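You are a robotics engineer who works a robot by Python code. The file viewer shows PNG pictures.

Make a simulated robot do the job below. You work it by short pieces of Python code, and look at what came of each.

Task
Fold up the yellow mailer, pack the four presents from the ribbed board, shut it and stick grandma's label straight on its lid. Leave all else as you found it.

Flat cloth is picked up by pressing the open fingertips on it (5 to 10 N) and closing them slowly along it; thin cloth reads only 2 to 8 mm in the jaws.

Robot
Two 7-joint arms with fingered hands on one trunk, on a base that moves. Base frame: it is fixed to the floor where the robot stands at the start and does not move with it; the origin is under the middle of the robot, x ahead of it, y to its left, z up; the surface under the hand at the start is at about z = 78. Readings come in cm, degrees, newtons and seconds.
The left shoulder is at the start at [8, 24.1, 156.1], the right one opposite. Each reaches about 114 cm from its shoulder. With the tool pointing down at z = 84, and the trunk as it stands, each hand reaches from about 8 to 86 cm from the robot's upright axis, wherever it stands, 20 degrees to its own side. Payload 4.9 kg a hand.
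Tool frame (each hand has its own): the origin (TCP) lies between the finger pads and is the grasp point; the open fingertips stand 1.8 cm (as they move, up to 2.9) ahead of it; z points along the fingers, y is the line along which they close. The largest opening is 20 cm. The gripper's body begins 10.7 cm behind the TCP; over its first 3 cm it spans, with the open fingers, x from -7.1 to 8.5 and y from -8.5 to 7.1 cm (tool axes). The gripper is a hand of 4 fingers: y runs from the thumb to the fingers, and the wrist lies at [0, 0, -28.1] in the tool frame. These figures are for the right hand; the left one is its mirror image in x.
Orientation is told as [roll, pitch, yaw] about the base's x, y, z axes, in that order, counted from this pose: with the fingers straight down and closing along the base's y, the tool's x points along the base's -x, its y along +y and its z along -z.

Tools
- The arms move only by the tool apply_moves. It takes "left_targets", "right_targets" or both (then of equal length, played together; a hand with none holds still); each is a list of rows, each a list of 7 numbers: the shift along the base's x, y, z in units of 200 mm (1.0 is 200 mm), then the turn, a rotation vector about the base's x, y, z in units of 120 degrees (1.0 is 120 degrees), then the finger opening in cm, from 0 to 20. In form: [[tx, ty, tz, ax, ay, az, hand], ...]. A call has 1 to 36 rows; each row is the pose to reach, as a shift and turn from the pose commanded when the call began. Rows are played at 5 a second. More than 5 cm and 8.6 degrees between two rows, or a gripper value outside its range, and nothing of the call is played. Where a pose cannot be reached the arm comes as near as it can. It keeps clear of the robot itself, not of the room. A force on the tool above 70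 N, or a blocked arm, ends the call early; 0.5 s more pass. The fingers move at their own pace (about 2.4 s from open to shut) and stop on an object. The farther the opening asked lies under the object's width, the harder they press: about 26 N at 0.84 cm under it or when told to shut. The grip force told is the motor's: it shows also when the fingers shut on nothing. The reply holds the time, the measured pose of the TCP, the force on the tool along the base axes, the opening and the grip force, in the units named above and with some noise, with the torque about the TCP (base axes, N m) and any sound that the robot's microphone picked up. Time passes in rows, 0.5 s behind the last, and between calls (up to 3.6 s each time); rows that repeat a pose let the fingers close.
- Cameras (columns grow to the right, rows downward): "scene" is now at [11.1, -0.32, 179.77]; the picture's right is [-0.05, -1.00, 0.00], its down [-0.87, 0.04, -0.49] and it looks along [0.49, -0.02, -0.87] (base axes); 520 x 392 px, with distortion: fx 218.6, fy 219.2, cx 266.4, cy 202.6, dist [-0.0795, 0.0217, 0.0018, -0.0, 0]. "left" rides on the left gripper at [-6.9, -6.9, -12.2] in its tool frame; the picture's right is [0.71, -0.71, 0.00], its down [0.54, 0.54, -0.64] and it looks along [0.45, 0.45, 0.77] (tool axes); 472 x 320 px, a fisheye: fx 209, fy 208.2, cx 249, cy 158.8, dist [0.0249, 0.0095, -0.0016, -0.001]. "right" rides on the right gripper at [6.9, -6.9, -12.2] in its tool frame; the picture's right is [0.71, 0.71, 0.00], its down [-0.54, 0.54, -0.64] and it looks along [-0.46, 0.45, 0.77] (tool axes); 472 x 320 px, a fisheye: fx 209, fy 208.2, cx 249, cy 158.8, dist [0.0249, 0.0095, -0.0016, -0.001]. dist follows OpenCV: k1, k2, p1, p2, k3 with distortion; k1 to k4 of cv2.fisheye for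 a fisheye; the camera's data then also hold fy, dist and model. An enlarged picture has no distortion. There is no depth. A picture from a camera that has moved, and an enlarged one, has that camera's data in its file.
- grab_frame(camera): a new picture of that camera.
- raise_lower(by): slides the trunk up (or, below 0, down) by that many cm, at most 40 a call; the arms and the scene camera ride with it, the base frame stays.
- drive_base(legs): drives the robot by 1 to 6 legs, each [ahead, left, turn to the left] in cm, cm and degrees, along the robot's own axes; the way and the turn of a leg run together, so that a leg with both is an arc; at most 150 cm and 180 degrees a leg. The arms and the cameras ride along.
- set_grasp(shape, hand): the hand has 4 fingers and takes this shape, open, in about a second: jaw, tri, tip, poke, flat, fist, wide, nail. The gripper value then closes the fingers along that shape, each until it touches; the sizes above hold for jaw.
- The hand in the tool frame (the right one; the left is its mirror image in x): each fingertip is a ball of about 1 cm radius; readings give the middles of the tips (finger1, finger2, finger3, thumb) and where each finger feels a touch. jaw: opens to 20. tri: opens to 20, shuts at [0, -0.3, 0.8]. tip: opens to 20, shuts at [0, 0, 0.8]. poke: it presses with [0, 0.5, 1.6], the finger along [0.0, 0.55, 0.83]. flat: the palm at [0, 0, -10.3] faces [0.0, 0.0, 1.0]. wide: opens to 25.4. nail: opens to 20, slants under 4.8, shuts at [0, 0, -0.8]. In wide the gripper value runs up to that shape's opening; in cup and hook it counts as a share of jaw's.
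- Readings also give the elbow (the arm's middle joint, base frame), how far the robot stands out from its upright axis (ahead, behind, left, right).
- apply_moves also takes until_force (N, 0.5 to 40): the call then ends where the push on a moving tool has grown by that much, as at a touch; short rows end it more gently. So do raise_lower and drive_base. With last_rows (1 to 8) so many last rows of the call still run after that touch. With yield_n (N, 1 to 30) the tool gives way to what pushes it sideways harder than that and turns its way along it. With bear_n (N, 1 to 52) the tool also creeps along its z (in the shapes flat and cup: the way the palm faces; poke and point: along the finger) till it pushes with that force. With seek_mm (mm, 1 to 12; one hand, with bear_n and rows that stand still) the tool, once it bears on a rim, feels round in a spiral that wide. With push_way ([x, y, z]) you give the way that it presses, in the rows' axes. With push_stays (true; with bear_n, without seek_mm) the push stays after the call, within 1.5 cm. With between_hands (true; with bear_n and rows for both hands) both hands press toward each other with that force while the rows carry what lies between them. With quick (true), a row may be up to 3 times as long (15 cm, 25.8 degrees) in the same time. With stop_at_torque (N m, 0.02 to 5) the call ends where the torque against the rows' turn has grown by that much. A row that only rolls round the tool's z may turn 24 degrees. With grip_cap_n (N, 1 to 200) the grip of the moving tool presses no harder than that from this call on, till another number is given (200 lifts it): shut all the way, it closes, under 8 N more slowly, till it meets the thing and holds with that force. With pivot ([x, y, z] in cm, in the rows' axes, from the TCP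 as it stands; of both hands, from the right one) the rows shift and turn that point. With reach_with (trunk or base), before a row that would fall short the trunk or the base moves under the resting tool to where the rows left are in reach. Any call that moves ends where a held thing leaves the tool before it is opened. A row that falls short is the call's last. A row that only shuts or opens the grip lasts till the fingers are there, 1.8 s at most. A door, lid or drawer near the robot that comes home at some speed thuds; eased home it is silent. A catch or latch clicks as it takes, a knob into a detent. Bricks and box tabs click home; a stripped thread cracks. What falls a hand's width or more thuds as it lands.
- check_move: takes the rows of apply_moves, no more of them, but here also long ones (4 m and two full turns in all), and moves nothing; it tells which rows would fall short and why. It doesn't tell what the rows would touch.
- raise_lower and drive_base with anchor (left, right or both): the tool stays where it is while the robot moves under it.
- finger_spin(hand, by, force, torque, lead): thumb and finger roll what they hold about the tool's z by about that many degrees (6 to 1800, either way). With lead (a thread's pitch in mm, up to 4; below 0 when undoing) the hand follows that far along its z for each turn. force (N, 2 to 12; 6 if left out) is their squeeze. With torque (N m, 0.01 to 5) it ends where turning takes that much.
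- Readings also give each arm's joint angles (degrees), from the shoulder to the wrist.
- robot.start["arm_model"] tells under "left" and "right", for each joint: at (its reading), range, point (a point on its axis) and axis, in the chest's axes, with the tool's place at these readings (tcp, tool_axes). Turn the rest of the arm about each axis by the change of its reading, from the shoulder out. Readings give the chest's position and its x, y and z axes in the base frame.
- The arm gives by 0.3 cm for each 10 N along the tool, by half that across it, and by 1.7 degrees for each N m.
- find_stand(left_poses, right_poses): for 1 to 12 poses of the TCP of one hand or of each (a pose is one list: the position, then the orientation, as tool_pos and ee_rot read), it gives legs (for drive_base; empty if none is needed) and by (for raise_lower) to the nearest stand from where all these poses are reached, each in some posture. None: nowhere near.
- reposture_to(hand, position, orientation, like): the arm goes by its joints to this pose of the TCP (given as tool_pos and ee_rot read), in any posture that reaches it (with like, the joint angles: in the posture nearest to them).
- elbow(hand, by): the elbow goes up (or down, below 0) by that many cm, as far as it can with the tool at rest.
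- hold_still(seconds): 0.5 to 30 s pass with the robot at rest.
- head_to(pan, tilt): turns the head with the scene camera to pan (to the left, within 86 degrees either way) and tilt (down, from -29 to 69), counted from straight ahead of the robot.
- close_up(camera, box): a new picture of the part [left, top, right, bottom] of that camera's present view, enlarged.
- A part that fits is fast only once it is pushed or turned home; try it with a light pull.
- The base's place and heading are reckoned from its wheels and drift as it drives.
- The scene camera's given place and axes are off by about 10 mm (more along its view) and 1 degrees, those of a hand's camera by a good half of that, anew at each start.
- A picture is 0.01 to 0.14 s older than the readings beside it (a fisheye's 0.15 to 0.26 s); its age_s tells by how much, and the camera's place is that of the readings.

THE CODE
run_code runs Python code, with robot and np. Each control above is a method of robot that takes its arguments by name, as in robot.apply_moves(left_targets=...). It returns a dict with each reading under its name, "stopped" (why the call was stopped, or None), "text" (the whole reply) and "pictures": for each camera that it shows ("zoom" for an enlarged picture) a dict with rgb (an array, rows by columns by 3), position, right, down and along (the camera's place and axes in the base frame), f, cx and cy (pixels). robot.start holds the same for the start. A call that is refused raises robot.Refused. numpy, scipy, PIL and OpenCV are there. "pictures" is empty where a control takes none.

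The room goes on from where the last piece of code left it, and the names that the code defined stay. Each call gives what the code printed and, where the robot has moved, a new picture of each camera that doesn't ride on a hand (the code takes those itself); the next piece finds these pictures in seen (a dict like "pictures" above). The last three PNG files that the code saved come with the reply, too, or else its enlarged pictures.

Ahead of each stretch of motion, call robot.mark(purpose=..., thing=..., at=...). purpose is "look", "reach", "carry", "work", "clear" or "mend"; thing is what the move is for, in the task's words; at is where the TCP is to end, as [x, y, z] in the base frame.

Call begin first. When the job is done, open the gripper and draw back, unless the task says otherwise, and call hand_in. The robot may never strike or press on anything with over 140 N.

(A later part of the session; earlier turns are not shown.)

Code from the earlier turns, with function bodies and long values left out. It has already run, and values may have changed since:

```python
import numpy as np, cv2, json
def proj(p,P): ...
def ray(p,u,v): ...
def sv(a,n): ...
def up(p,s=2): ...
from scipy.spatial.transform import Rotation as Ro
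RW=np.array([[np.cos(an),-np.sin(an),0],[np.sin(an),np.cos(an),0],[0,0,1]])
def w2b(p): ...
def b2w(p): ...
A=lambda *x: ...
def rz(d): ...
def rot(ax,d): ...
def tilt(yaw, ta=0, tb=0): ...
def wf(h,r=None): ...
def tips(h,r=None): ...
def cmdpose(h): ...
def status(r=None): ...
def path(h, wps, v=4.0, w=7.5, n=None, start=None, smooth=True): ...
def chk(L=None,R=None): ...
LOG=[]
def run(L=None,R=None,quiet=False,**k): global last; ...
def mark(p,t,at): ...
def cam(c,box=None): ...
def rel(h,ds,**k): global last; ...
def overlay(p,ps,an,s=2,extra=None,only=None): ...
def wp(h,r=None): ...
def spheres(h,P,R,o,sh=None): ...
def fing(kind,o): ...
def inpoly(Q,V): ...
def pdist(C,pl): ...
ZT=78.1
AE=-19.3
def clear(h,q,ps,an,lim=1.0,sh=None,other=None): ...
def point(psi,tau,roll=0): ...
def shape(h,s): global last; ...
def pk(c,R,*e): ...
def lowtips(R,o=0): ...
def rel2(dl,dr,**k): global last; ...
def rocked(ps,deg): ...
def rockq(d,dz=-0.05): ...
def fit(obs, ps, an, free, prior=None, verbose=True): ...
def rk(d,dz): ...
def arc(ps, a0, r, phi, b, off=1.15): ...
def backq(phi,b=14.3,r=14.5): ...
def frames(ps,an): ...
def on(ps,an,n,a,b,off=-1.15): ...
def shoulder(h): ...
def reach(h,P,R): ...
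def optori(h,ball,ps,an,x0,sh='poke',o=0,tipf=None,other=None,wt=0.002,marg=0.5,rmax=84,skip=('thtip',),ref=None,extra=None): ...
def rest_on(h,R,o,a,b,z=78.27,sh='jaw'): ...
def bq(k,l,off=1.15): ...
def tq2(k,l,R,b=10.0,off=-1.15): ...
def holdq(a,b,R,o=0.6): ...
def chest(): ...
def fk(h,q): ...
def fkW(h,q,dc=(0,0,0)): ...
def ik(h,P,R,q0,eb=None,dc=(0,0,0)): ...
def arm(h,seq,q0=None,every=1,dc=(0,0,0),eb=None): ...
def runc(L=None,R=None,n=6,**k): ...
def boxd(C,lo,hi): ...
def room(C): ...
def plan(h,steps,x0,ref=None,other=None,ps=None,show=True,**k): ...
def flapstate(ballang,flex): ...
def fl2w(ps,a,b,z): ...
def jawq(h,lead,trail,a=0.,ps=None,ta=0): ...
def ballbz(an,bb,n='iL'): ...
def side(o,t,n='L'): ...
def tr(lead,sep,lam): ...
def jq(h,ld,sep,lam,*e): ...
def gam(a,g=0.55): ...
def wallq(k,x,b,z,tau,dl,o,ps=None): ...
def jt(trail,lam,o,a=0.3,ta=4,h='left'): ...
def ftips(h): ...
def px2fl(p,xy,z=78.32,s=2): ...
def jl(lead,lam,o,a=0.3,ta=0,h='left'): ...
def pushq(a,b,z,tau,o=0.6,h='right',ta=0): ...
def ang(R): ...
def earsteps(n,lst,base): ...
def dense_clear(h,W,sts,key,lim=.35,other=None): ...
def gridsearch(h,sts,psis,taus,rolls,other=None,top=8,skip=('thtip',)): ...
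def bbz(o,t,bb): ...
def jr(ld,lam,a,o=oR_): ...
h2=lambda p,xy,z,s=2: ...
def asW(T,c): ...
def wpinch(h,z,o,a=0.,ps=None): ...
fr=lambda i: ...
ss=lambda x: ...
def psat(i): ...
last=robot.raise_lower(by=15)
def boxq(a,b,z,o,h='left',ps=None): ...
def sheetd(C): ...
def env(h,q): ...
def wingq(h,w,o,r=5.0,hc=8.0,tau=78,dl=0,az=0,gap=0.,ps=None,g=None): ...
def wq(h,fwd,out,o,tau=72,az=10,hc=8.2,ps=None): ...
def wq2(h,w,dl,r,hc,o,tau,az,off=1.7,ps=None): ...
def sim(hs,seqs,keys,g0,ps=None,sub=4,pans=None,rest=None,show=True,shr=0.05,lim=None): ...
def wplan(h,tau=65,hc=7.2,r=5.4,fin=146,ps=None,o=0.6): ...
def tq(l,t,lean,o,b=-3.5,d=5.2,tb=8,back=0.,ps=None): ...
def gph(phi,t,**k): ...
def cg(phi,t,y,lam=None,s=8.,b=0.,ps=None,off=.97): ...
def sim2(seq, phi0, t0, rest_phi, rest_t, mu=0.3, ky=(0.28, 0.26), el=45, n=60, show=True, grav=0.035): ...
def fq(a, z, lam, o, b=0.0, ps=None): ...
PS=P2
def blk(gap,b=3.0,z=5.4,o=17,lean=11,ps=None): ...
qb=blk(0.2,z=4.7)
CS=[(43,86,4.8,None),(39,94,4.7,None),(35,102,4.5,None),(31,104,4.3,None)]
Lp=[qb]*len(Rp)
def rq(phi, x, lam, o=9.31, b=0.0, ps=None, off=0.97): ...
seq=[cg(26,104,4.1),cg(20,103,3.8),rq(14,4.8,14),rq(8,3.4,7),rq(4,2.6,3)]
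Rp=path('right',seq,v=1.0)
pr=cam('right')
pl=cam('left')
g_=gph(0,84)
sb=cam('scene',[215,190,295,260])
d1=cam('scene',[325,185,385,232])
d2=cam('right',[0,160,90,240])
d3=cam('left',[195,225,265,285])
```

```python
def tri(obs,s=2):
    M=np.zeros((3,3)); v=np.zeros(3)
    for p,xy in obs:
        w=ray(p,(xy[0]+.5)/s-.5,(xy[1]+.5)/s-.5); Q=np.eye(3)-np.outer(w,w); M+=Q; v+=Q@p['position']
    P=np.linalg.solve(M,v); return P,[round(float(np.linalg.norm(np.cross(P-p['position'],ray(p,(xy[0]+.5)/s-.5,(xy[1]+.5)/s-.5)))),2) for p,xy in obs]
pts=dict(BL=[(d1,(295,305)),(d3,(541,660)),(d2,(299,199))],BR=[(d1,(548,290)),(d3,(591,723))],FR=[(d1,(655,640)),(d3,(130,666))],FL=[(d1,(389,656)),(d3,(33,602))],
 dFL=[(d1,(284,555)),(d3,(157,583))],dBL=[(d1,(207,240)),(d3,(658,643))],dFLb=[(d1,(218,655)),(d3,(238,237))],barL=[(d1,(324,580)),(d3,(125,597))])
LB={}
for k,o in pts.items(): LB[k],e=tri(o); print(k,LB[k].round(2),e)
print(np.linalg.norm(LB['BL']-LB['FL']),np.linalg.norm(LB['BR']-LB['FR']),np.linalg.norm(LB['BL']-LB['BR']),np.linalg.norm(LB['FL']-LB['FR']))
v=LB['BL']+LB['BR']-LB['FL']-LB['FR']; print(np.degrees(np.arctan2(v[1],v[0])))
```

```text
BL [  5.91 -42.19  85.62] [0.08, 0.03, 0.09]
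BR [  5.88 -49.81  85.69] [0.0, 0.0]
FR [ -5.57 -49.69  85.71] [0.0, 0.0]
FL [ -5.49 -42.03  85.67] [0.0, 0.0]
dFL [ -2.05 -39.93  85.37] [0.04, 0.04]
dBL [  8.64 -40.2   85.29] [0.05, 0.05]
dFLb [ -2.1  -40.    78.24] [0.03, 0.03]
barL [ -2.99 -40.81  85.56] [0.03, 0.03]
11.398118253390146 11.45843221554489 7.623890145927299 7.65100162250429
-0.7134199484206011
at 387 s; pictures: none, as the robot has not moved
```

```python
LF=A(-5.53,-45.86,85.66); LY=-0.7
def lq(T,dip,o,yaw,roll=-135,dz=.85):
    R=rz(yaw)@rot([0,1,0],-(90-dip))@tilt(roll); return (np.asarray(T,float)-dz*R[:,2],R,o)
GC=gph(0,84)
for roll in(-135,45):
    for nm_,q in(('pick',lq(LF+A(1.28,0,0),6,4,LY,roll)),('lift',lq(LF+A(0,0,9),18,0,LY,roll)),('place',lq(fl2w(PS,-3.7,0,11.3),18,0,PS[3],roll))):
        q0=np.array(last['right_joint angles']); q0[6]=-90 if roll==45 else 90
        r_=[ik('right',q[0],q[1],q0,eb=e) for e in(-28,-38)]
        print(roll,nm_,[(x[0].round(),x[1].round(),round(x[2],1)) for x in r_],clear('right',q,PS,GC,lim=1.5),env('right',q))
```

```text
-135 pick [(array([ -2., -23.,  27.,  79., -41.,  38.,  89.]), array([-61., -28., 114.]), np.float64(0.0)), (array([-31., -31.,  33.,  79.,   0.,  32.,  61.]), array([-63., -38., 116.]), np.float64(0.0))] {} (1.0, 'f1tip')
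-135 lift [(array([ -2., -33.,  26., 107.,  89., -24., -36.]), array([-68., -28., 117.]), np.float64(0.0)), (array([-23., -41.,  32., 107., -71.,   8., 134.]), array([-70., -38., 120.]), np.float64(0.0))] {} (6.1, 'thtip')
-135 place [(array([-36., -13., -23.,  89., -81., -62., 140.]), array([-53., -28., 112.]), np.float64(0.0)), (array([-147.,  -35.,   52.,   90.,  -40., -103.,  162.]), array([-34., -34., 114.]), np.float64(5.3))] {'f:f3m': 0.8, 'f:thm': 0.8, 'l:f3m': 0.7, 'l:f3d': 0.8, 'l:thm': 0.7, 'l:thd': 0.8, 't:f3m': 0.7, 't:f3d': 1.1, 't:thm': 0.7, 't:thd': 1.1} (21.6, 'cam')
45 pick [(array([ -2., -23.,  27.,  79., -41.,  38., -91.]), array([-61., -28., 114.]), np.float64(0.0)), (array([ -31.,  -31.,   33.,   79.,    0.,   32., -119.]), array([-63., -38., 116.]), np.float64(0.0))] {} (1.0, 'f3tip')
45 lift [(array([  -2.,  -33.,   26.,  107.,   89.,  -24., -216.]), array([-68., -28., 117.]), np.float64(0.0)), (array([-23., -41.,  32., 107., -71.,   8., -46.]), array([-70., -38., 120.]), np.float64(0.0))] {} (5.6, 'cam')
45 place [(array([-36., -13., -23.,  89., -81., -62., -40.]), array([-53., -28., 112.]), np.float64(0.0)), (array([-148.,  -34.,   53.,   90.,  -41., -102.,  -19.]), array([-34., -34., 114.]), np.float64(4.5))] {'f:f1m': 0.8, 'f:f2m': 0.8, 'l:f1m': 0.7, 'l:f1d': 0.8, 'l:f2m': 0.7, 'l:f2d': 0.8, 't:f1m': 0.7, 't:f1d': 1.1, 't:f2m': 0.7, 't:f2d': 1.1} (25.3, 'body')
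at 387 s; pictures: none, as the robot has not moved
```

```python
def armclear(h,q):
    P,R,pts,axs=fkW(h,q); seg=np.vstack([np.linspace(pts[1],pts[3],8),np.linspace(pts[3],pts[5],8)])
    dh=boxd(seg,(-48,-70,108),(-36,-57,119))-6.5; dw=seg[:,1]+64-6.5; dt=np.hypot(np.maximum(seg[:,2]-ZT,0),np.maximum(AE-seg[:,0],0))-5
    return round(float(dh.min()),1),round(float(dw.min()),1),round(float(dt.min()),1)
qS=(A(-13,-6,94),rz(PS[3])@tilt(-45),4.)
qs,_,_=ik('right',qS[0],qS[1],last['right_joint angles'],eb=-24)
pre=lq(LF+A(-6.5,0,3),3,4,LY)
qe,el,er=ik('right',pre[0],pre[1],[-2,-23,27,79,-41,38,89],eb=-27); print(qs.round(),qe.round(),el.round(),er)
for f in np.linspace(0,1,9):
    q=qs+(qe-qs)*f; P,R,pts,axs=fkW('right',q); C,r,nm=spheres('right',P,R,4)
    print(round(f,2),P.round(1),R[:,2].round(2),'low',round(float((C[:,2]-r).min()),1),clear('right',(P,R,4),PS,GC,lim=3),env('right',(P,R,4)),armclear('right',q))
car=[lq(LF+A(1.28,0,0),6,4,LY),lq(LF+A(1,0,2),8,0,LY),lq(LF+A(-4,3,3),4,0,LY),lq(A(-13,-35,88.5),2,0,-2),lq(A(-15,-22,89),4,0,-4),lq(A(-13,-8,91),10,0,-5),lq(fl2w(PS,-5,0,14),18,0,PS[3]),lq(fl2w(PS,-3.7,0,11.3),18,0,PS[3])]
arm('right',car,q0=qe,eb=-27)
```

```text
[  -3.   -7.  -25.  117.   -3. -111.  -13.] [  1. -32.  26.  85. -36.  43.  86.] [-67. -27. 116.] 0.012482819264562295
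0.0 [-13.  -6.  94.] [ 0. -0. -1.] low 92.2 {} (28.2, 'f3m') (26.1, 31.7, 35.4)
0.12 [ -6.3 -10.2  89.6] [ 0.22  0.01 -0.98] low 87.2 {'l:f1d': 1.9, 'l:f1tip': 1.3, 'l:f2d': 2.9, 'l:f2tip': 2.3, 't:f1d': 2.6, 't:f1tip': 2.4, 'efR:f1d': 2.8, 'efR:f1tip': 2.0, 'efR:thtip': 2.6, 'wR:f1d': 2.0, 'wR:f1tip': 1.3, 'wR:f2d': 2.9, 'wR:f2tip': 2.3, 'oR:f1d': 2.6, 'oR:f1tip': 1.8, 'oR:f2d': 3.0, 'oR:f2tip': 2.2, 'oR:thd': 2.7, 'oR:thtip': 2.2, 'rR:f1d': 2.2, 'rR:f1tip': 1.4, 'rR:f2d': 2.9, 'rR:f2tip': 2.2, 'rR:thd': 2.7, 'rR:thtip': 2.2, 'iR:f1d': 2.2, 'iR:f1tip': 1.4, 'iR:f2d': 2.9, 'iR:f2tip': 2.2, 'iR:thtip': 2.6} (22.1, 'f3m') (25.8, 31.7, 32.6)
0.25 [ -1.  -16.5  86.6] [ 0.42 -0.04 -0.91] low 83.5 {'l:f1m': 2.4, 'l:f1d': 2.7, 'ekR:f1m': 2.6, 'ekR:f1d': 2.5, 'wR:f1m': 2.4, 'wR:f1d': 2.7, 'oR:f1m': 1.6, 'oR:f1d': 1.7, 'oR:f1tip': 2.9, 'rR:f1m': 1.6, 'rR:f1d': 1.7, 'rR:f1tip': 3.0, 'iR:f1m': 2.0, 'iR:f1d': 2.2} (14.7, 'f2m') (25.6, 31.7, 28.8)
0.38 [  2.2 -23.7  84.9] [ 0.6  -0.12 -0.79] low 81.4 {} (7.7, 'f3m') (25.6, 31.7, 24.0)
0.5 [  3.2 -30.9  84.4] [ 0.74 -0.18 -0.64] low 80.6 {'table:thtip': 2.5} (1.4, 'f3m') (24.6, 31.6, 19.3)
0.62 [  2.  -37.2  84.8] [ 0.85 -0.22 -0.48] low 80.1 {'table:thm': 2.0} (-1.1, 'f3m') (21.5, 26.4, 15.3)
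0.75 [ -1.2 -41.9  85.9] [ 0.93 -0.2  -0.32] low 80.3 {'table:thm': 2.2} (-1.0, 'f1tip') (18.2, 21.2, 13.5)
0.88 [ -6.2 -44.7  87.3] [ 0.98 -0.13 -0.17] low 81.3 {} (1.9, 'f1tip') (15.5, 16.4, 15.0)
1.0 [-12.9 -45.8  88.7] [ 1.   -0.01 -0.05] low 82.8 {} (9.1, 'thtip') (13.2, 12.0, 19.8)
   right 0 [  2 -23  26  79 -45  39  91] [-61 -27 113] 
   right 1 [  1 -26  25  86 -49  34  97] [-63 -27 114] 
   right 2 [  0 -32  21  87 -33  37  83] [-67 -27 116] 
   right 3 [ -2 -38  10  89  -9  38  58] [-71 -27 118] 
   right 4 [ -4 -41  -7  93  22  37  23] [-73 -27 120] 
   right 5 [ -8 -35 -25  96  59  41 -17] [-70 -27 118] 
   right 6 [-21 -17 -34  94  96  59 -44] [-57 -27 112] 
   right 7 [-25 -14 -30  89  96  59 -40] [-54 -27 112]
at 387 s; pictures: none, as the robot has not moved
```

```python
qS=(A(-21,-9,97),rz(PS[3]-8)@tilt(-45,14),4.)
qs,_,_=ik('right',qS[0],qS[1],last['right_joint angles'],eb=-24)
pre=lq(A(-18,-44,92.5),0,4,LY)
qe,el,er=ik('right',pre[0],pre[1],[-2,-23,27,79,-41,38,89],eb=-26); print(qs.round(),qe.round(),el.round(),er)
for f in np.linspace(0,1,9):
    q=qs+(qe-qs)*f; P,R,pts,axs=fkW('right',q); C,r,nm=spheres('right',P,R,4); cl=clear('right',(P,R,4),PS,GC,lim=6)
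    print(round(f,2),P.round(1),R[:,2].round(2),'low',round(float((C[:,2]-r).min()),1),min(cl.values()) if cl else '',env('right',(P,R,4)),armclear('right',q),pts[3].round())
def pin(z,a=5.0,b=0.,o=5.,ps=None):
    ps=PS if ps is None else ps; R=rz(ps[3])@tilt(-225); hs=(1+o/2)/2**.5
    return (fl2w(ps,a+hs,b,z)-.85*R[:,2],R,o)
P0,R0_=cmdpose('right'); Pl,Rl=cmdpose('left')
Rp=path('right',[(P0+A(0,0,1.2),R0_,9.3,1.2),(P0+A(-1,-.5,4),R0_,8),qS],v=4)
Lp=path('left',[(Pl+A(1,0,.5),Rl,17,1.2),(fl2w(PS,16,2,11),rz(PS[3])@tilt(-225,-3,-5),11),pin(14,8)],v=3.5,n=len(Rp))
print(len(Rp),len(Lp),[clear('left',Lp[i],PS,GC,lim=.3,other=Rp[min(i,len(Rp)-1)]) for i in range(len(Lp))]); print(chk(Lp,Rp)['text'][:50])
```

```text
[ -1. -28. -30. 134. -22. -97. -11.] [  2. -40.  23.  91. -28.  46.  81.] [-73. -26. 120.] 0.002481272996107009
0.0 [-21.  -9.  97.] [ 0.24 -0.06 -0.97] low 94.7  (31.7, 'f3m') (28.8, 31.7, 41.8) [-65. -24. 115.]
0.12 [-15.  -12.6  93.5] [ 0.41 -0.08 -0.91] low 90.7  (25.3, 'f3m') (28.9, 31.7, 36.6) [-65. -24. 115.]
0.25 [-10.3 -17.3  91. ] [ 0.56 -0.1  -0.82] low 87.6 5.5 (18.9, 'f3m') (29.0, 31.7, 31.5) [-66. -25. 116.]
0.38 [ -7.3 -22.5  89.3] [ 0.7  -0.13 -0.7 ] low 85.6  (13.1, 'f3m') (28.3, 31.7, 26.9) [-67. -25. 116.]
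0.5 [ -6.1 -27.8  88.5] [ 0.81 -0.15 -0.57] low 84.3  (8.1, 'f3d') (26.2, 31.7, 23.1) [-68. -25. 117.]
0.62 [ -6.7 -32.9  88.5] [ 0.89 -0.14 -0.43] low 83.2 5.1 (4.8, 'f3tip') (22.6, 28.6, 20.6) [-69. -25. 117.]
0.75 [ -9.1 -37.4  89.2] [ 0.95 -0.12 -0.28] low 83.3 5.2 (5.7, 'f2tip') (18.9, 23.5, 20.2) [-71. -26. 118.]
0.88 [-13.2 -41.2  90.5] [ 0.99 -0.08 -0.14] low 84.3  (9.6, 'thtip') (15.8, 18.5, 22.1) [-72. -26. 119.]
1.0 [-18.8 -44.   92.5] [ 1.   -0.01 -0.  ] low 85.9  (13.6, 'body') (13.4, 13.9, 26.1) [-73. -26. 120.]
7 7 [{}, {}, {}, {}, {}, {}, {}]
every row is in reach
left fingertips at the last
at 387 s; pictures: scene
```

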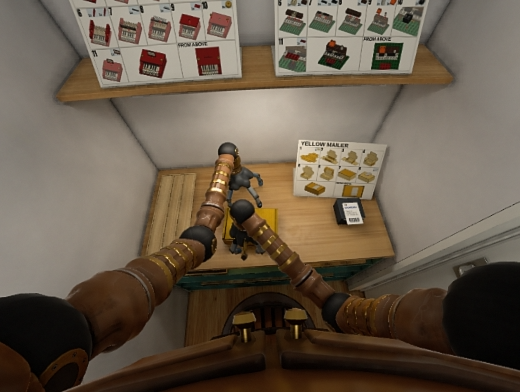

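```python
mark('clear','yellow mailer (lid)',Rp[-1][0]); run(Lp,Rp)
sb=cam('scene',[215,190,295,260]); pl=cam('left')
sv(gam(overlay(sb,PS,GC,2,only=['l','f']),.7),'a.png'); sv(gam(up(pl,2),.7),'b.png')
```

```text
t 389.9 stopped: None {"left joints allow a turn about the tool's z of": [60.0, -310.0], "right joints allow a turn about the tool's z of": [180.0, -210.0], 'stops so far': 1}
left [ 8.81  2.3  93.12] z [-0.01  0.01 -1.  ] y [-0.77 -0.64  0.01] F [-0.8   0.28 -0.2 ] M [-0.    0.01  0.  ] open 5.21 grip 3.1 q [-17.4, 17.8, -2.9, 87.2, 0.7, -105.4, -119.0] elb [-29.19  16.77 114.8 ]
right [-20.95  -8.77  97.11] z [ 0.23 -0.05 -0.97] y [0.83 0.53 0.17] F [-0.9  -0.22 -0.1 ] M [-0.03 -0.01 -0.02] open 4.09 grip 0.0 q [-49.6, -22.8, 3.4, 134.3, -10.8, -104.0, 10.7] elb [-55.3  -35.71 113.35]
at 390 s; pictures: scene, a.png, b.png
```

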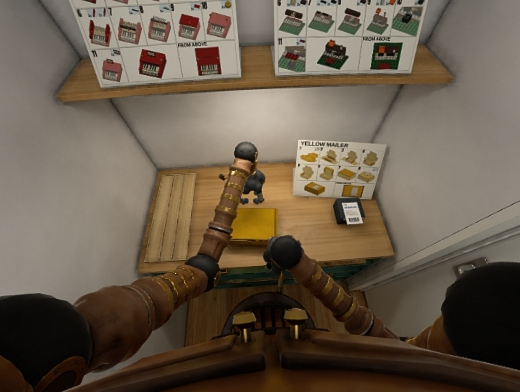

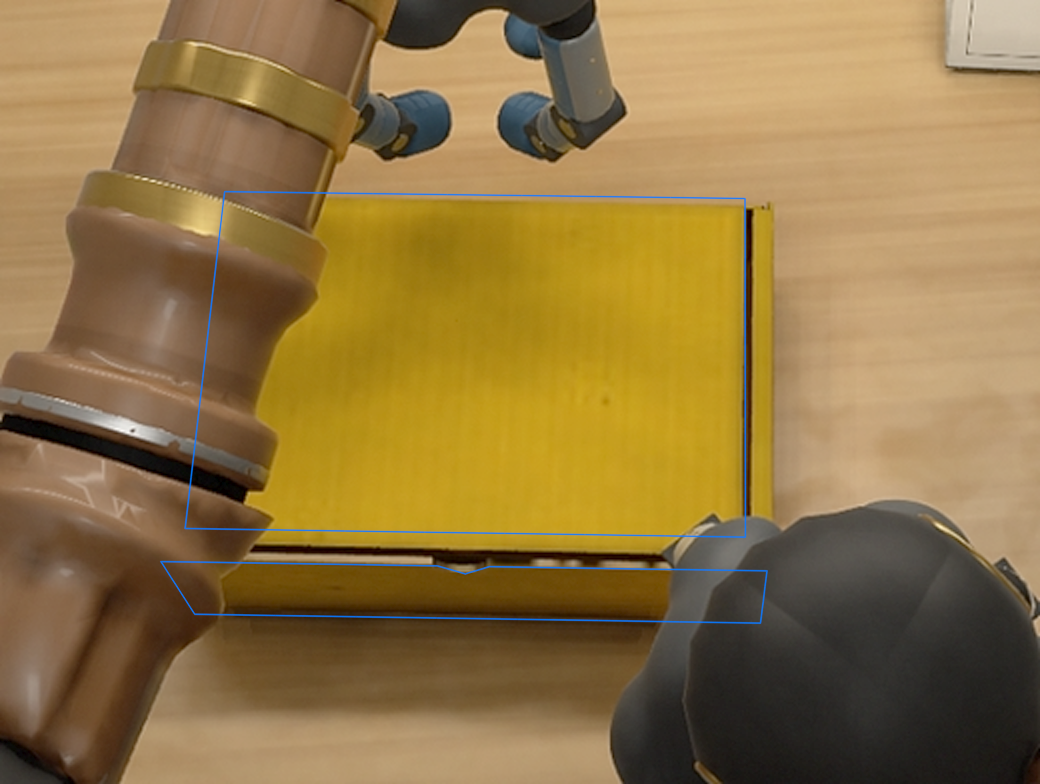

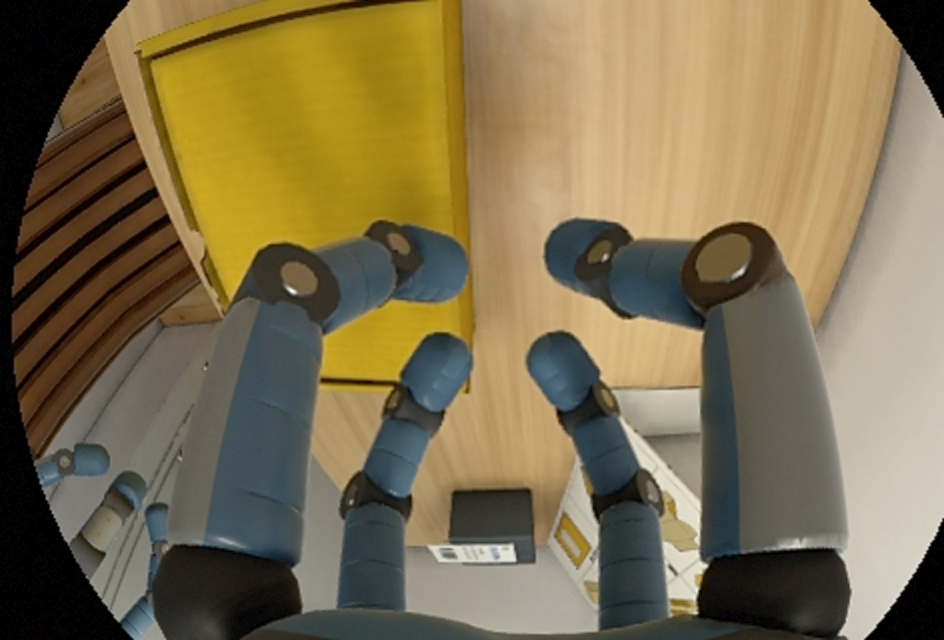

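```python
qs=np.array(last['right_joint angles'])
qe,el,er=ik('right',pre[0],pre[1],[-2,-23,27,79,-41,38,89],eb=-28); print(qe.round(),el.round())
mn=[]
for f in np.linspace(0,1,11):
    q=qs+(qe-qs)*f; P,R,pts,axs=fkW('right',q); cl=clear('right',(P,R,4),PS,GC,lim=9)
    mn.append(min([env('right',(P,R,4))[0],*armclear('right',q),*cl.values()])); print(round(f,1),P.round(1),pts[3].round(),mn[-1])
def rpy(R): return [float(x) for x in Ro.from_matrix(RW@R@(RW@tilt(26.05) if False else np.diag([-1.,1,-1])).T).as_euler('xyz',degrees=True)]
print(rpy(wp('right',last)[1]),last['right_ee_rot'],rpy(pre[1]))
```

```text
[ -2. -42.  23.  91. -22.  44.  77.] [-74. -28. 120.]
0.0 [-21.3  -8.7  97.3] [-56. -36. 113.] 15.8
0.1 [-15.5 -10.7  94.6] [-57. -36. 114.] 7.8
0.2 [-10.5 -13.8  92.5] [-59. -36. 114.] 4.8
0.3 [ -6.5 -17.9  91. ] [-61. -36. 115.] 6.1
0.4 [ -3.9 -22.5  90.1] [-63. -36. 115.] 8.2
0.5 [ -2.8 -27.4  89.6] [-65. -35. 116.] 6.6
0.6 [ -3.2 -32.1  89.5] [-67. -34. 117.] 3.0
0.7 [ -5.1 -36.4  89.8] [-69. -33. 117.] 1.9
0.8 [ -8.5 -39.9  90.4] [-71. -32. 118.] 5.2
0.9 [-13.1 -42.5  91.3] [-72. -30. 119.] 7.1
1.0 [-18.9 -44.   92.5] [-74. -28. 120.] 13.1
[9.800000000000008, -9.600000000000001, -84.99999999999999] [9.8, -9.6, -85.0] [89.99999999999999, 45.0, -116.75000000000001]
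at 390 s; pictures: none, as the robot has not moved
```

```python
pre=lq(A(-19,-44,94.5),0,4,LY)
qe,el,er=ik('right',pre[0],pre[1],qe,eb=-27.5); print(qe.round(),el.round())
print([env('right',(*fkW('right',qs+(qe-qs)*f)[:2],4))[0] for f in np.linspace(0,1,11)])
mark('reach',"grandma's label",LF+A(.4,0,0))
last=robot.reposture_to(hand='right',position=[float(x) for x in w2b(pre[0])],orientation=rpy(pre[1]),like=[float(x) for x in qe]); status()
Rp=path('right',[lq(LF+A(-6,0.2,2.2),5,4,LY),lq(LF+A(-2.2,0,0),6,4,LY)],v=3)
arm('right',Rp,every=2,eb=b2w(last['right_elbow'])[1]); print([clear('right',q,PS,GC,lim=1.5) for q in Rp]); print(chk(None,Rp)['text'][:50])
```

```text
[ -1. -44.  23.  95. -23.  43.  79.] [-75. -28. 121.]
[32.2, 26.9, 21.4, 16.1, 11.1, 6.6, 3.1, 3.2, 6.2, 10.8, 13.6]
t 395.6 stopped: None {'stops so far': 1}
left [ 8.84  2.15 93.17] z [-0.01  0.01 -1.  ] y [-0.77 -0.64  0.  ] F [-0.22  0.   -0.7 ] M [-0.01 -0.02  0.  ] open 4.9 grip 0.2 q [-17.4, 17.8, -2.9, 87.1, 0.7, -105.4, -119.0] elb [-29.19  16.77 114.8 ]
right [-19.85 -44.05  94.45] z [ 1.   -0.02 -0.  ] y [-0.01 -0.7   0.71] F [-0.05 -0.13 -0.6 ] M [-0.04  0.01  0.  ] open 4.08 grip 0.1 q [-0.9, -44.6, 22.9, 95.7, -22.5, 43.0, 78.0] elb [-75.19 -27.47 121.36]
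   right 0 [  0 -40  24  92 -27  42  81] [-73 -27 119] 
   right 2 [  0 -34  25  87 -35  40  86] [-69 -27 117] 
   right 4 [  0 -27  26  81 -41  39  88] [-64 -27 114] 
[{}, {}, {}, {}, {}]
every row is in reach
right fingertips at the last
at 396 s; pictures: scene
```

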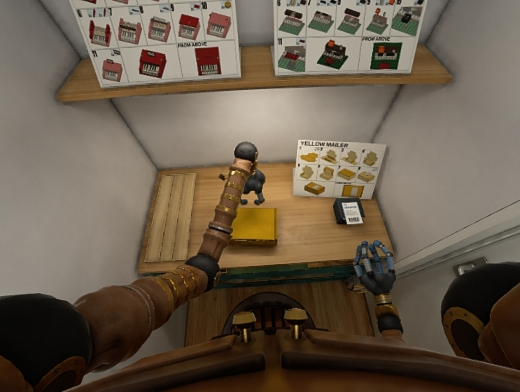

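```python
runc(None,Rp,n=3)
pr=cam('right'); zr=cam('right',[190,80,310,200]); d1=cam('scene',[325,195,385,255]); d3=cam('left',[200,235,280,300])
LC=np.array([LB[k] for k in('FL','FR','BR','BL')])
def ov2(p,pts,s=2):
    im=gam(up(p,s),.75).copy()
    for e in pts: cv2.circle(im,tuple(int(round(x)) for x in (proj(p,e)+.5)*s-.5),3,(255,0,0),1)
    return im
T=tips('right'); print(T.round(2))
sv(ov2(zr,np.r_[LC,T]),'a.png'); sv(ov2(d1,np.r_[LC,T]),'b.png'); sv(ov2(pr,np.r_[LC,T]),'c.png')
```

```text
t 397.6 stopped: None {"right joints allow a turn about the tool's z of": [150.0, -110.0], 'stops so far': 1}
left [ 8.89  2.13 93.18] z [-0.01  0.01 -1.  ] y [-0.77 -0.64  0.  ] F [0.18 0.31 0.3 ] M [-0.01  0.03  0.01] open 4.9 grip 0.1 q [-17.4, 17.7, -2.9, 87.4, 0.7, -105.6, -119.0] elb [-29.54  17.05 114.55]
right [ -8.53 -45.51  85.89] z [ 0.99 -0.01 -0.11] y [ 0.06 -0.71  0.7 ] F [-1.12  0.23  0.5 ] M [-0.02  0.04  0.  ] open 4.08 grip 0.1 q [-10.2, -30.1, 27.8, 81.8, -26.6, 35.8, 79.8] elb [-64.99 -30.89 115.19]
[[ -7.63 -43.66  87.83]
 [ -7.66 -47.89  87.85]
 [ -8.05 -47.98  83.59]
 [ -8.06 -43.63  83.67]]
at 398 s; pictures: scene, a.png, b.png, c.png
```

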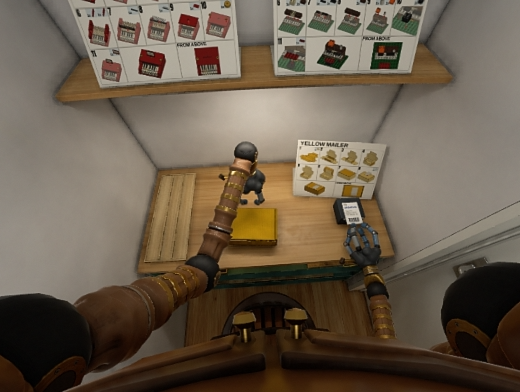

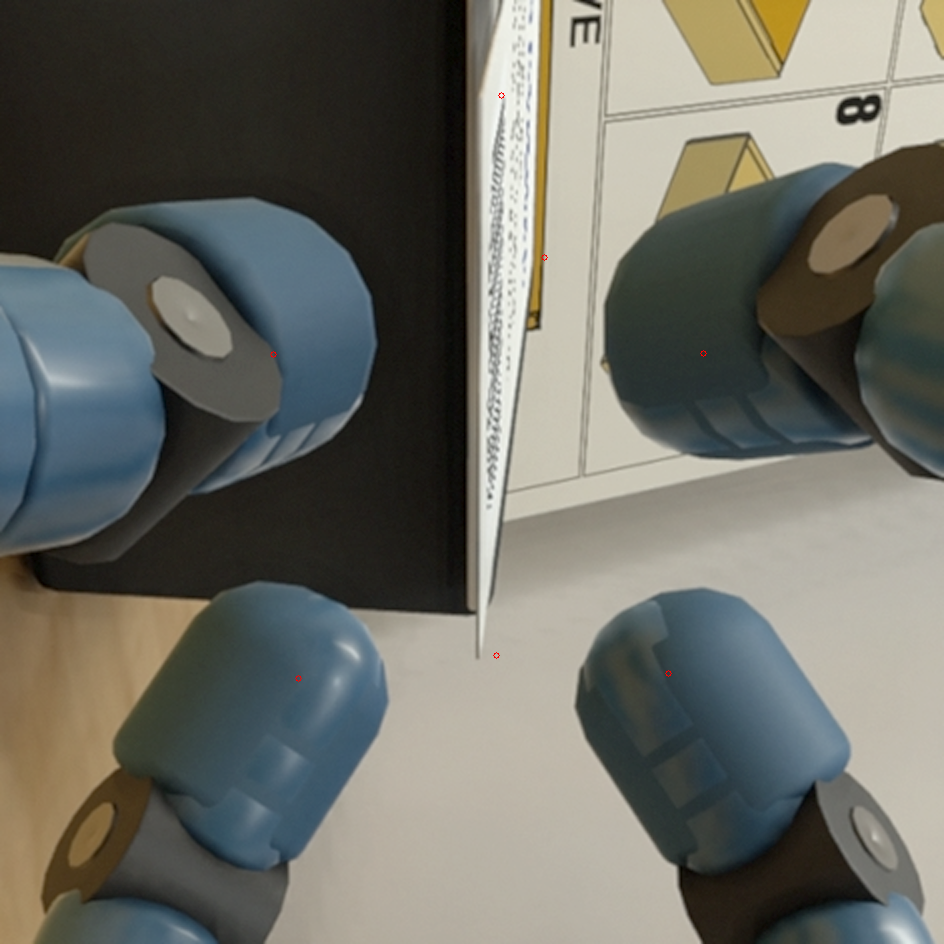

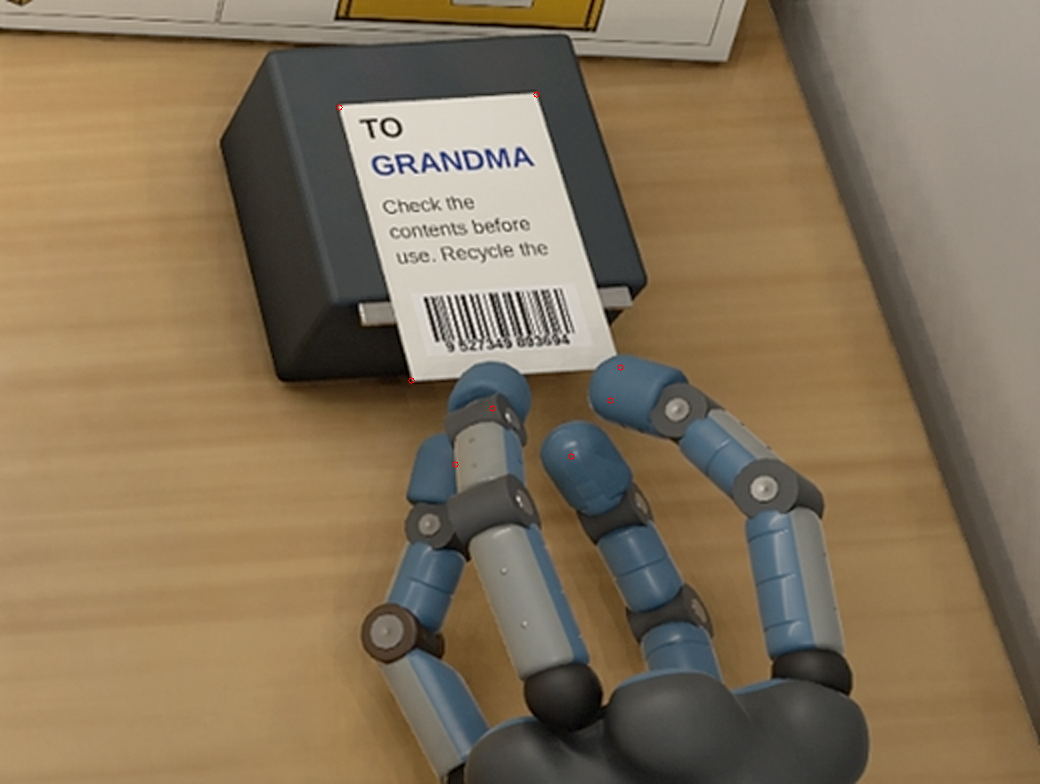

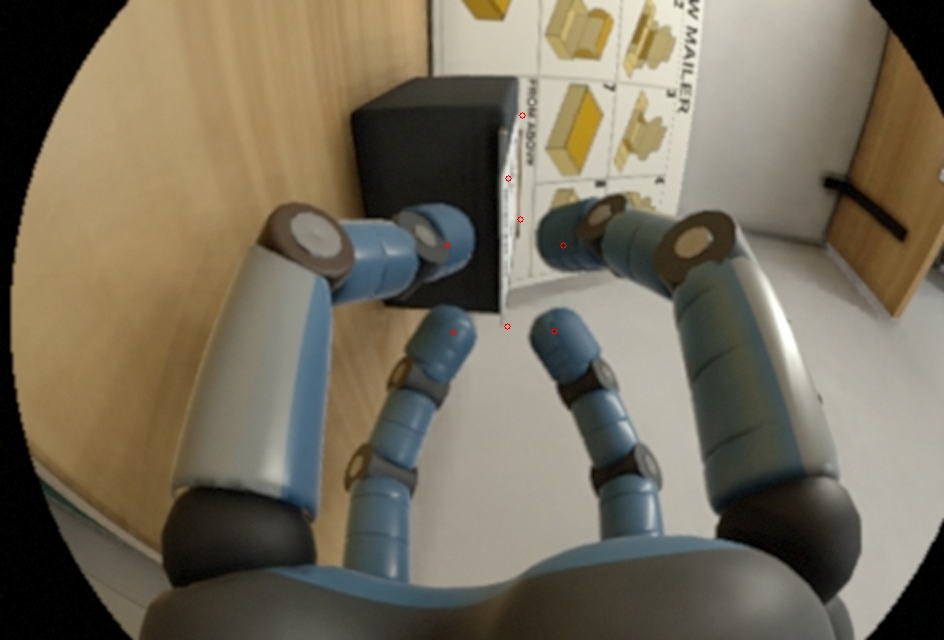

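```python
LF[2]=85.47
q=lq(LF+A(1.25,-.05,0),5,4,LY)
run(None,[lq(LF+A(-.3,-.05,0),5.5,4,LY),q,q,(q[0],q[1],0),(q[0],q[1],0)])
T=tips('right'); print(T.round(2))
zr=cam('right',[190,60,320,190]); d1=cam('scene',[325,195,385,255]); sv(ov2(zr,np.r_[LC,T]),'a.png'); sv(ov2(d1,np.r_[LC,T]),'b.png')
```

```text
t 400.6 stopped: None {'left_mean force': [0.1, 0.08, -0.01], 'right_mean force': [0.57, -0.29, 0.01], 'right_touch': [[0.57, -0.07, 0.65], [-0.17, 0.6, 0.67], None, [-0.02, -0.39, 0.68]], "right joints allow a turn about the tool's z of": [150.0, -270.0], 'stops so far': 1}
left [ 8.89  2.16 93.18] z [-0.01  0.01 -1.  ] y [-0.77 -0.64  0.  ] F [-0.17  1.03 -0.5 ] M [-0.01 -0.02  0.  ] open 4.9 grip 0.0 q [-17.4, 17.7, -2.9, 87.4, 0.7, -105.6, -119.0] elb [-29.54  17.05 114.55]
right [ -4.82 -45.5   85.57] z [ 1.   -0.01 -0.09] y [ 0.05 -0.71  0.7 ] F [ 3.17 -0.57 -0.1 ] M [ 0.09  0.05 -0.05] open 0.28 grip 26.4 q [-12.4, -25.9, 29.6, 78.7, -27.2, 35.4, 79.4] elb [-62.36 -31.09 114.22]
[[ -4.07 -45.07  86.15]
 [ -4.16 -46.56  86.13]
 [ -4.2  -46.59  84.7 ]
 [ -4.23 -45.14  84.69]]
at 401 s; pictures: scene, a.png, b.png
```

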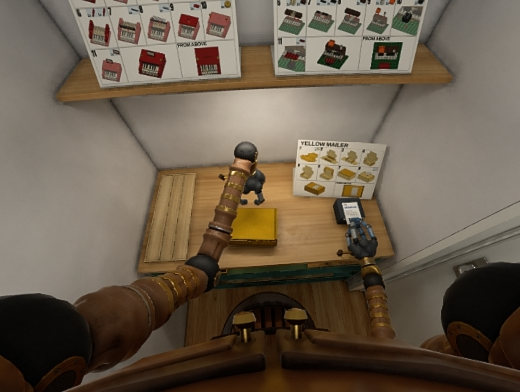

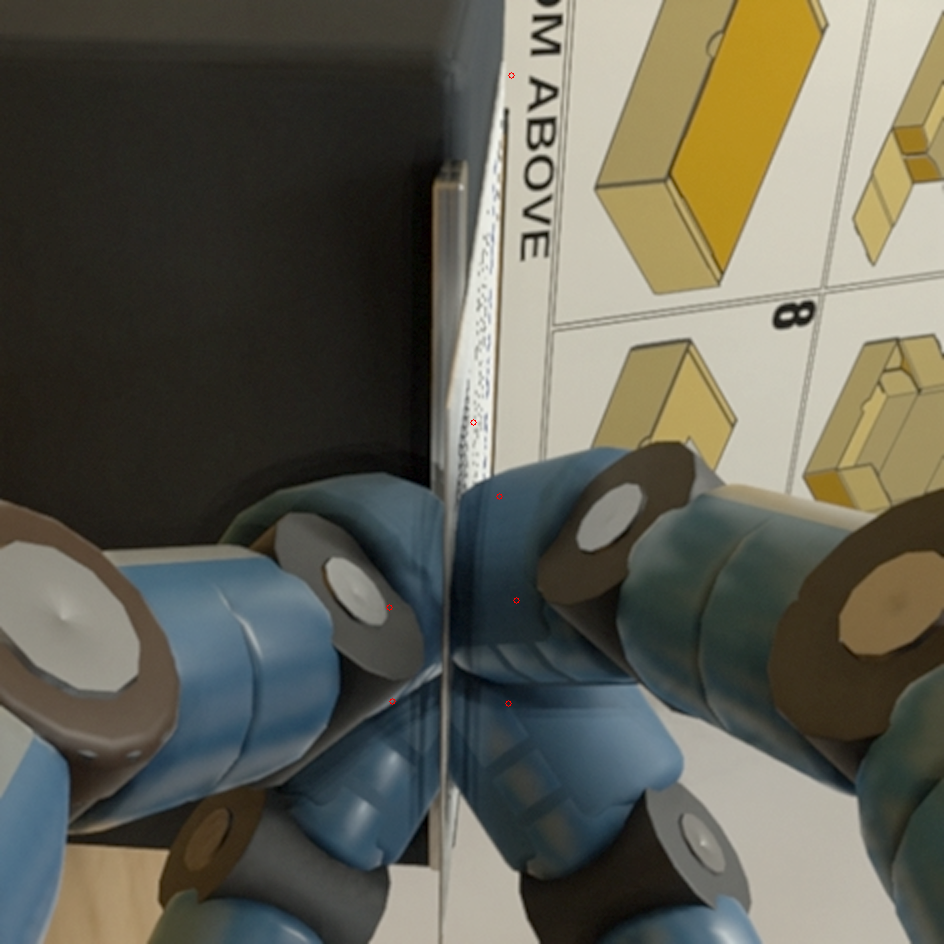

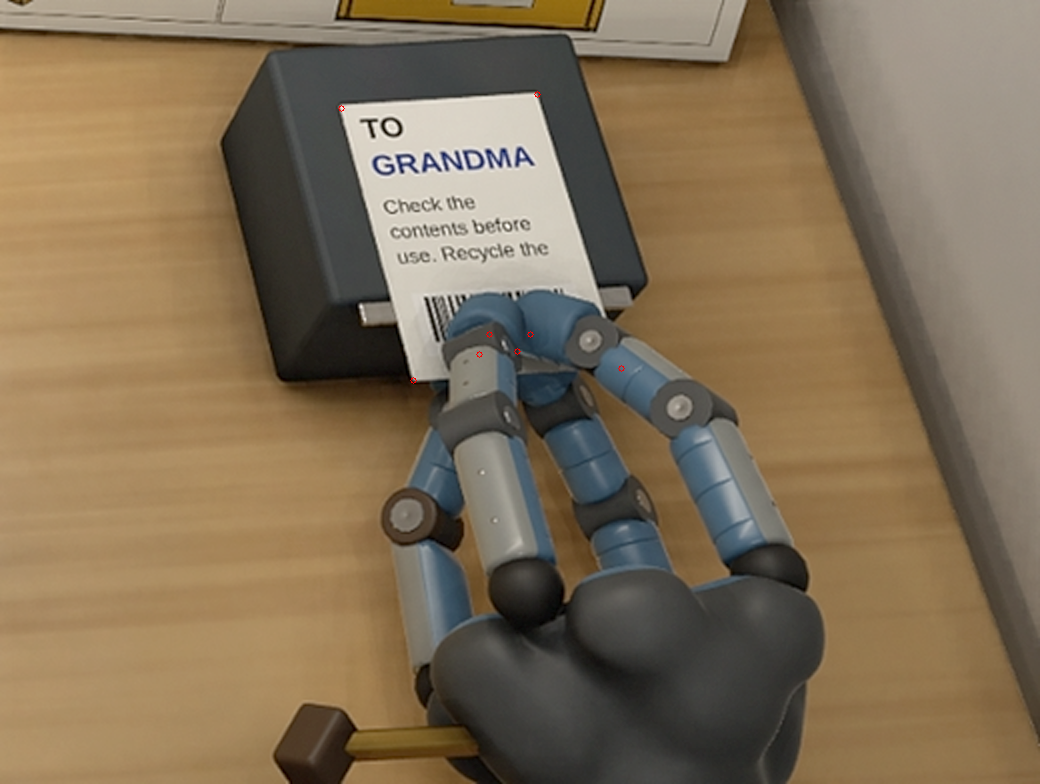

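```python
T0=T.mean(0); mark('work',"grandma's label",T0+A(-2.5,0,2))
seq=[lq(T0+A(-.35*i,0,.35*i),5+.8*i,0,LY,dz=.66) for i in range(1,7)]
run(None,seq,until_force=10)
T=tips('right'); print(T.round(2))
zr=cam('right',[190,40,330,200]); d1=cam('scene',[325,195,385,255]); d3=cam('left',[200,235,280,300]); sv(ov2(zr,T),'a.png'); sv(ov2(d1,np.r_[LC,T]),'b.png'); sv(ov2(d3,np.r_[LC,T]),'c.png')
```

```text
t 401.6 stopped: stopped in row 3 (right hand): the force on the tool changed by as much as was asked; the commanded pose now lies on the row's line, as far along as the tool got {'right_touch': [[0.62, -0.11, 0.71], [-0.09, 0.62, 0.84], [-0.54, 0.05, 0.81], [0.0, -0.43, 0.68]], "right joints allow a turn about the tool's z of": [150.0, -140.0], 'stops so far': 1, 'stopped in row 3 (right hand)': "the force on the tool changed by as much as was asked; the commanded pose now lies on the row's line, as far along as the tool got"}
left [ 8.88  2.15 93.16] z [-0.01  0.01 -1.  ] y [-0.77 -0.64  0.01] F [ 0.36  0.18 -0.5 ] M [-0.01  0.    0.03] open 4.9 grip 0.0 q [-17.4, 17.8, -2.9, 87.2, 0.7, -105.5, -119.0] elb [-29.45  16.56 114.57]
right [ -5.05 -45.53  85.71] z [ 0.99 -0.01 -0.11] y [ 0.07 -0.71  0.7 ] F [-2.64 -0.07  0.8 ] M [-0.01 -0.08 -0.02] open 0.25 grip 25.9 q [-13.0, -26.8, 29.5, 80.3, -27.5, 33.3, 80.1] elb [-62.62 -31.26 114.52]
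[[ -4.24 -45.05  86.27]
 [ -4.35 -46.43  86.19]
 [ -4.3  -46.49  84.95]
 [ -4.31 -45.06  84.86]]
at 402 s; pictures: scene, a.png, b.png, c.png
```

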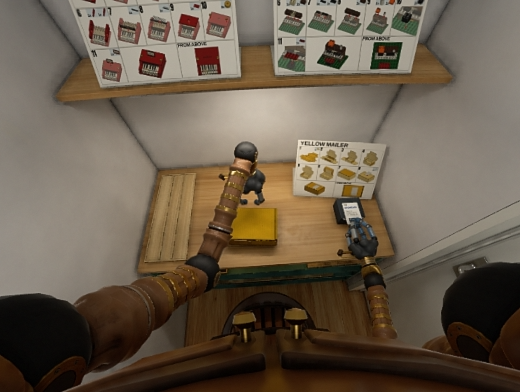

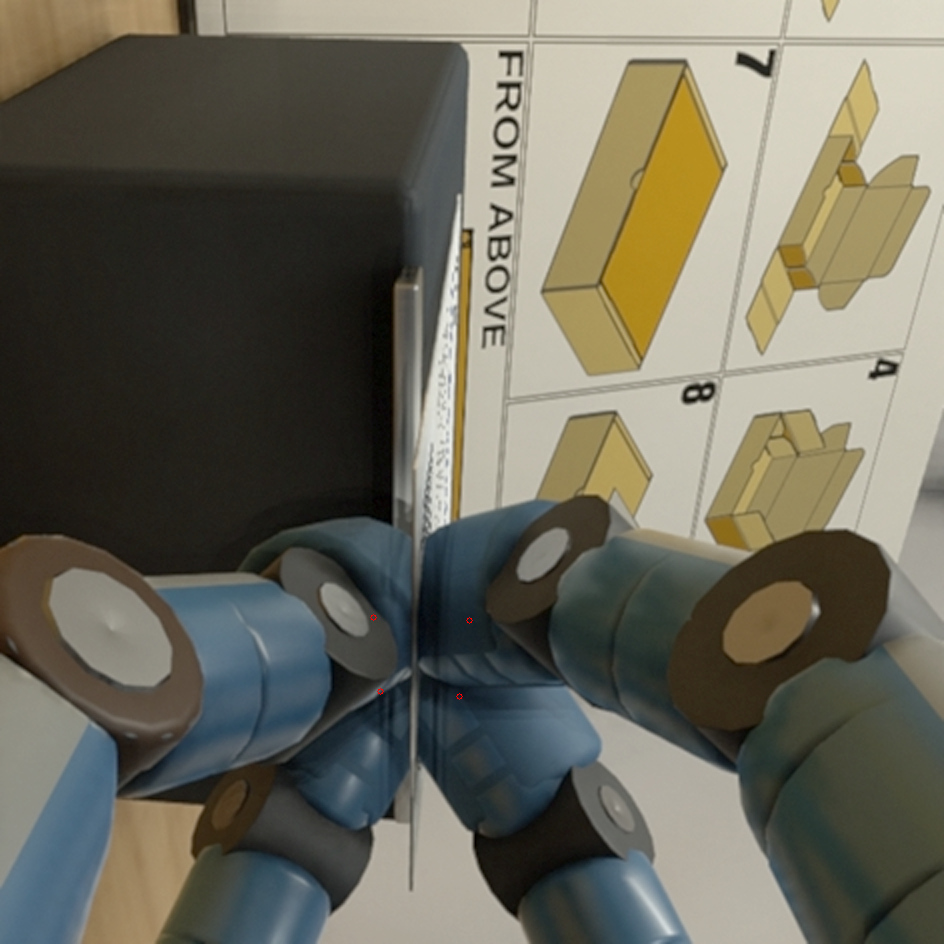

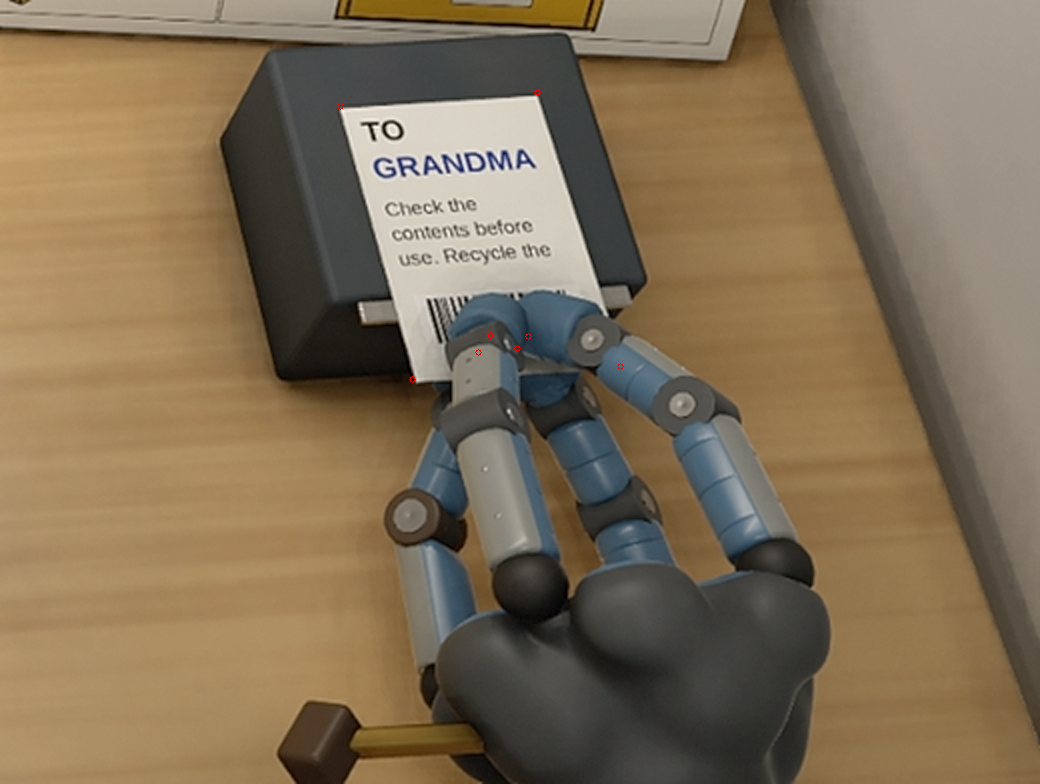

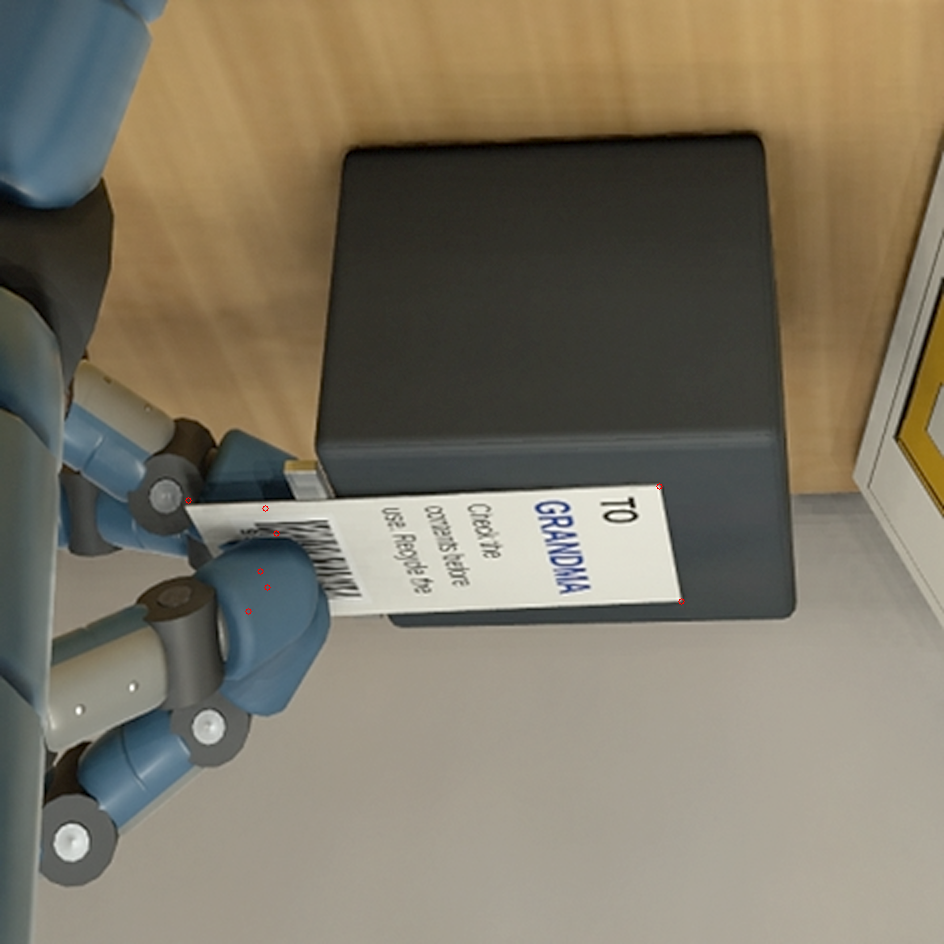

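```python
d3=cam('left',[212,258,244,286]); zr=cam('right',[225,90,275,140]); sv(gam(up(d3,2),.6),'a.png'); sv(gam(up(zr,2),.6),'b.png')
r_=robot.hold_still(seconds=0.5); print(np.array(r_['right_mean force'])@RW if 'right_mean force' in r_ else r_['text'], r_['right_touch'], np.array(r_['right_moment'])@RW)
print(LOG[-1]['text'][:1500])
```

```text
[-2.66  0.56  0.47] [[0.6, -0.1, 0.72], [-0.12, 0.63, 0.67], [-0.45, 0.16, 0.71], [0.0, -0.41, 0.69]] [ 0.05 -0.05 -0.02]
clock: 401.6
left_tool_pos: [78.88, -2.39, 93.16]
left_ee_rot: [0.3, -0.8, 103.9]
left_ft_force: [0.4, 0.0, -0.5]
left_moment: [-0.01, 0.01, 0.03]
left_opening: 4.9
left_grasp_force: 0.0
left_shape: jaw
left_fingertips: [[-3.34, 0.04, 0.81], [-0.02, 3.38, 0.72], [3.46, 0.06, 0.73], [-0.05, -3.39, 0.88]]
left_joint angles: [-17.4, 17.8, -2.9, 87.2, 0.7, -105.5, -119.0]
left_elbow: [50.77, 27.39, 114.57]
right_tool_pos: [45.43, -39.11, 85.71]
right_ee_rot: [81.0, 44.5, -123.2]
right_ft_force: [-2.4, 1.1, 0.8]
right_moment: [-0.04, -0.07, -0.02]
right_opening: 0.25
right_grasp_force: 25.9
right_shape: jaw
right_fingertips: [[1.05, 0.06, 0.69], [0.01, 0.97, 0.61], [-0.9, 0.14, 0.8], [0.04, -0.93, 0.78]]
right_touch: [[0.62, -0.11, 0.71], [-0.09, 0.62, 0.84], [-0.54, 0.05, 0.81], [0.0, -0.43, 0.68]]
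right_joint angles: [-13.0, -26.8, 29.5, 80.3, -27.5, 33.3, 80.1]
right_elbow: [-0.03, -1.0, 114.52]
right joints allow a turn about the tool's z of: [150.0, -140.0]
trunk travel left (down, up): [-57.7, 26.3]
robot x, y, heading: [20.54, 22.06, -26.9]
stands out: [70.6, 30.0, 33.7, 50.7]
chest position: [20.52, 21.88, 155.91]
chest axes: [[0.8932, -0.4496, -0.0023], [0.4497, 0.8932, 0.0011], [0.0015, -0.002, 1.0]]
head pan, tilt: [-2.7, 60.4]
stops so far: 1
stopped in row 3 (right hand): the force on the tool changed by as much as was asked; the commanded pose now lies on the row's line, as far along as the tool got
at 402 s; pictures: scene, a.png, b.png
```

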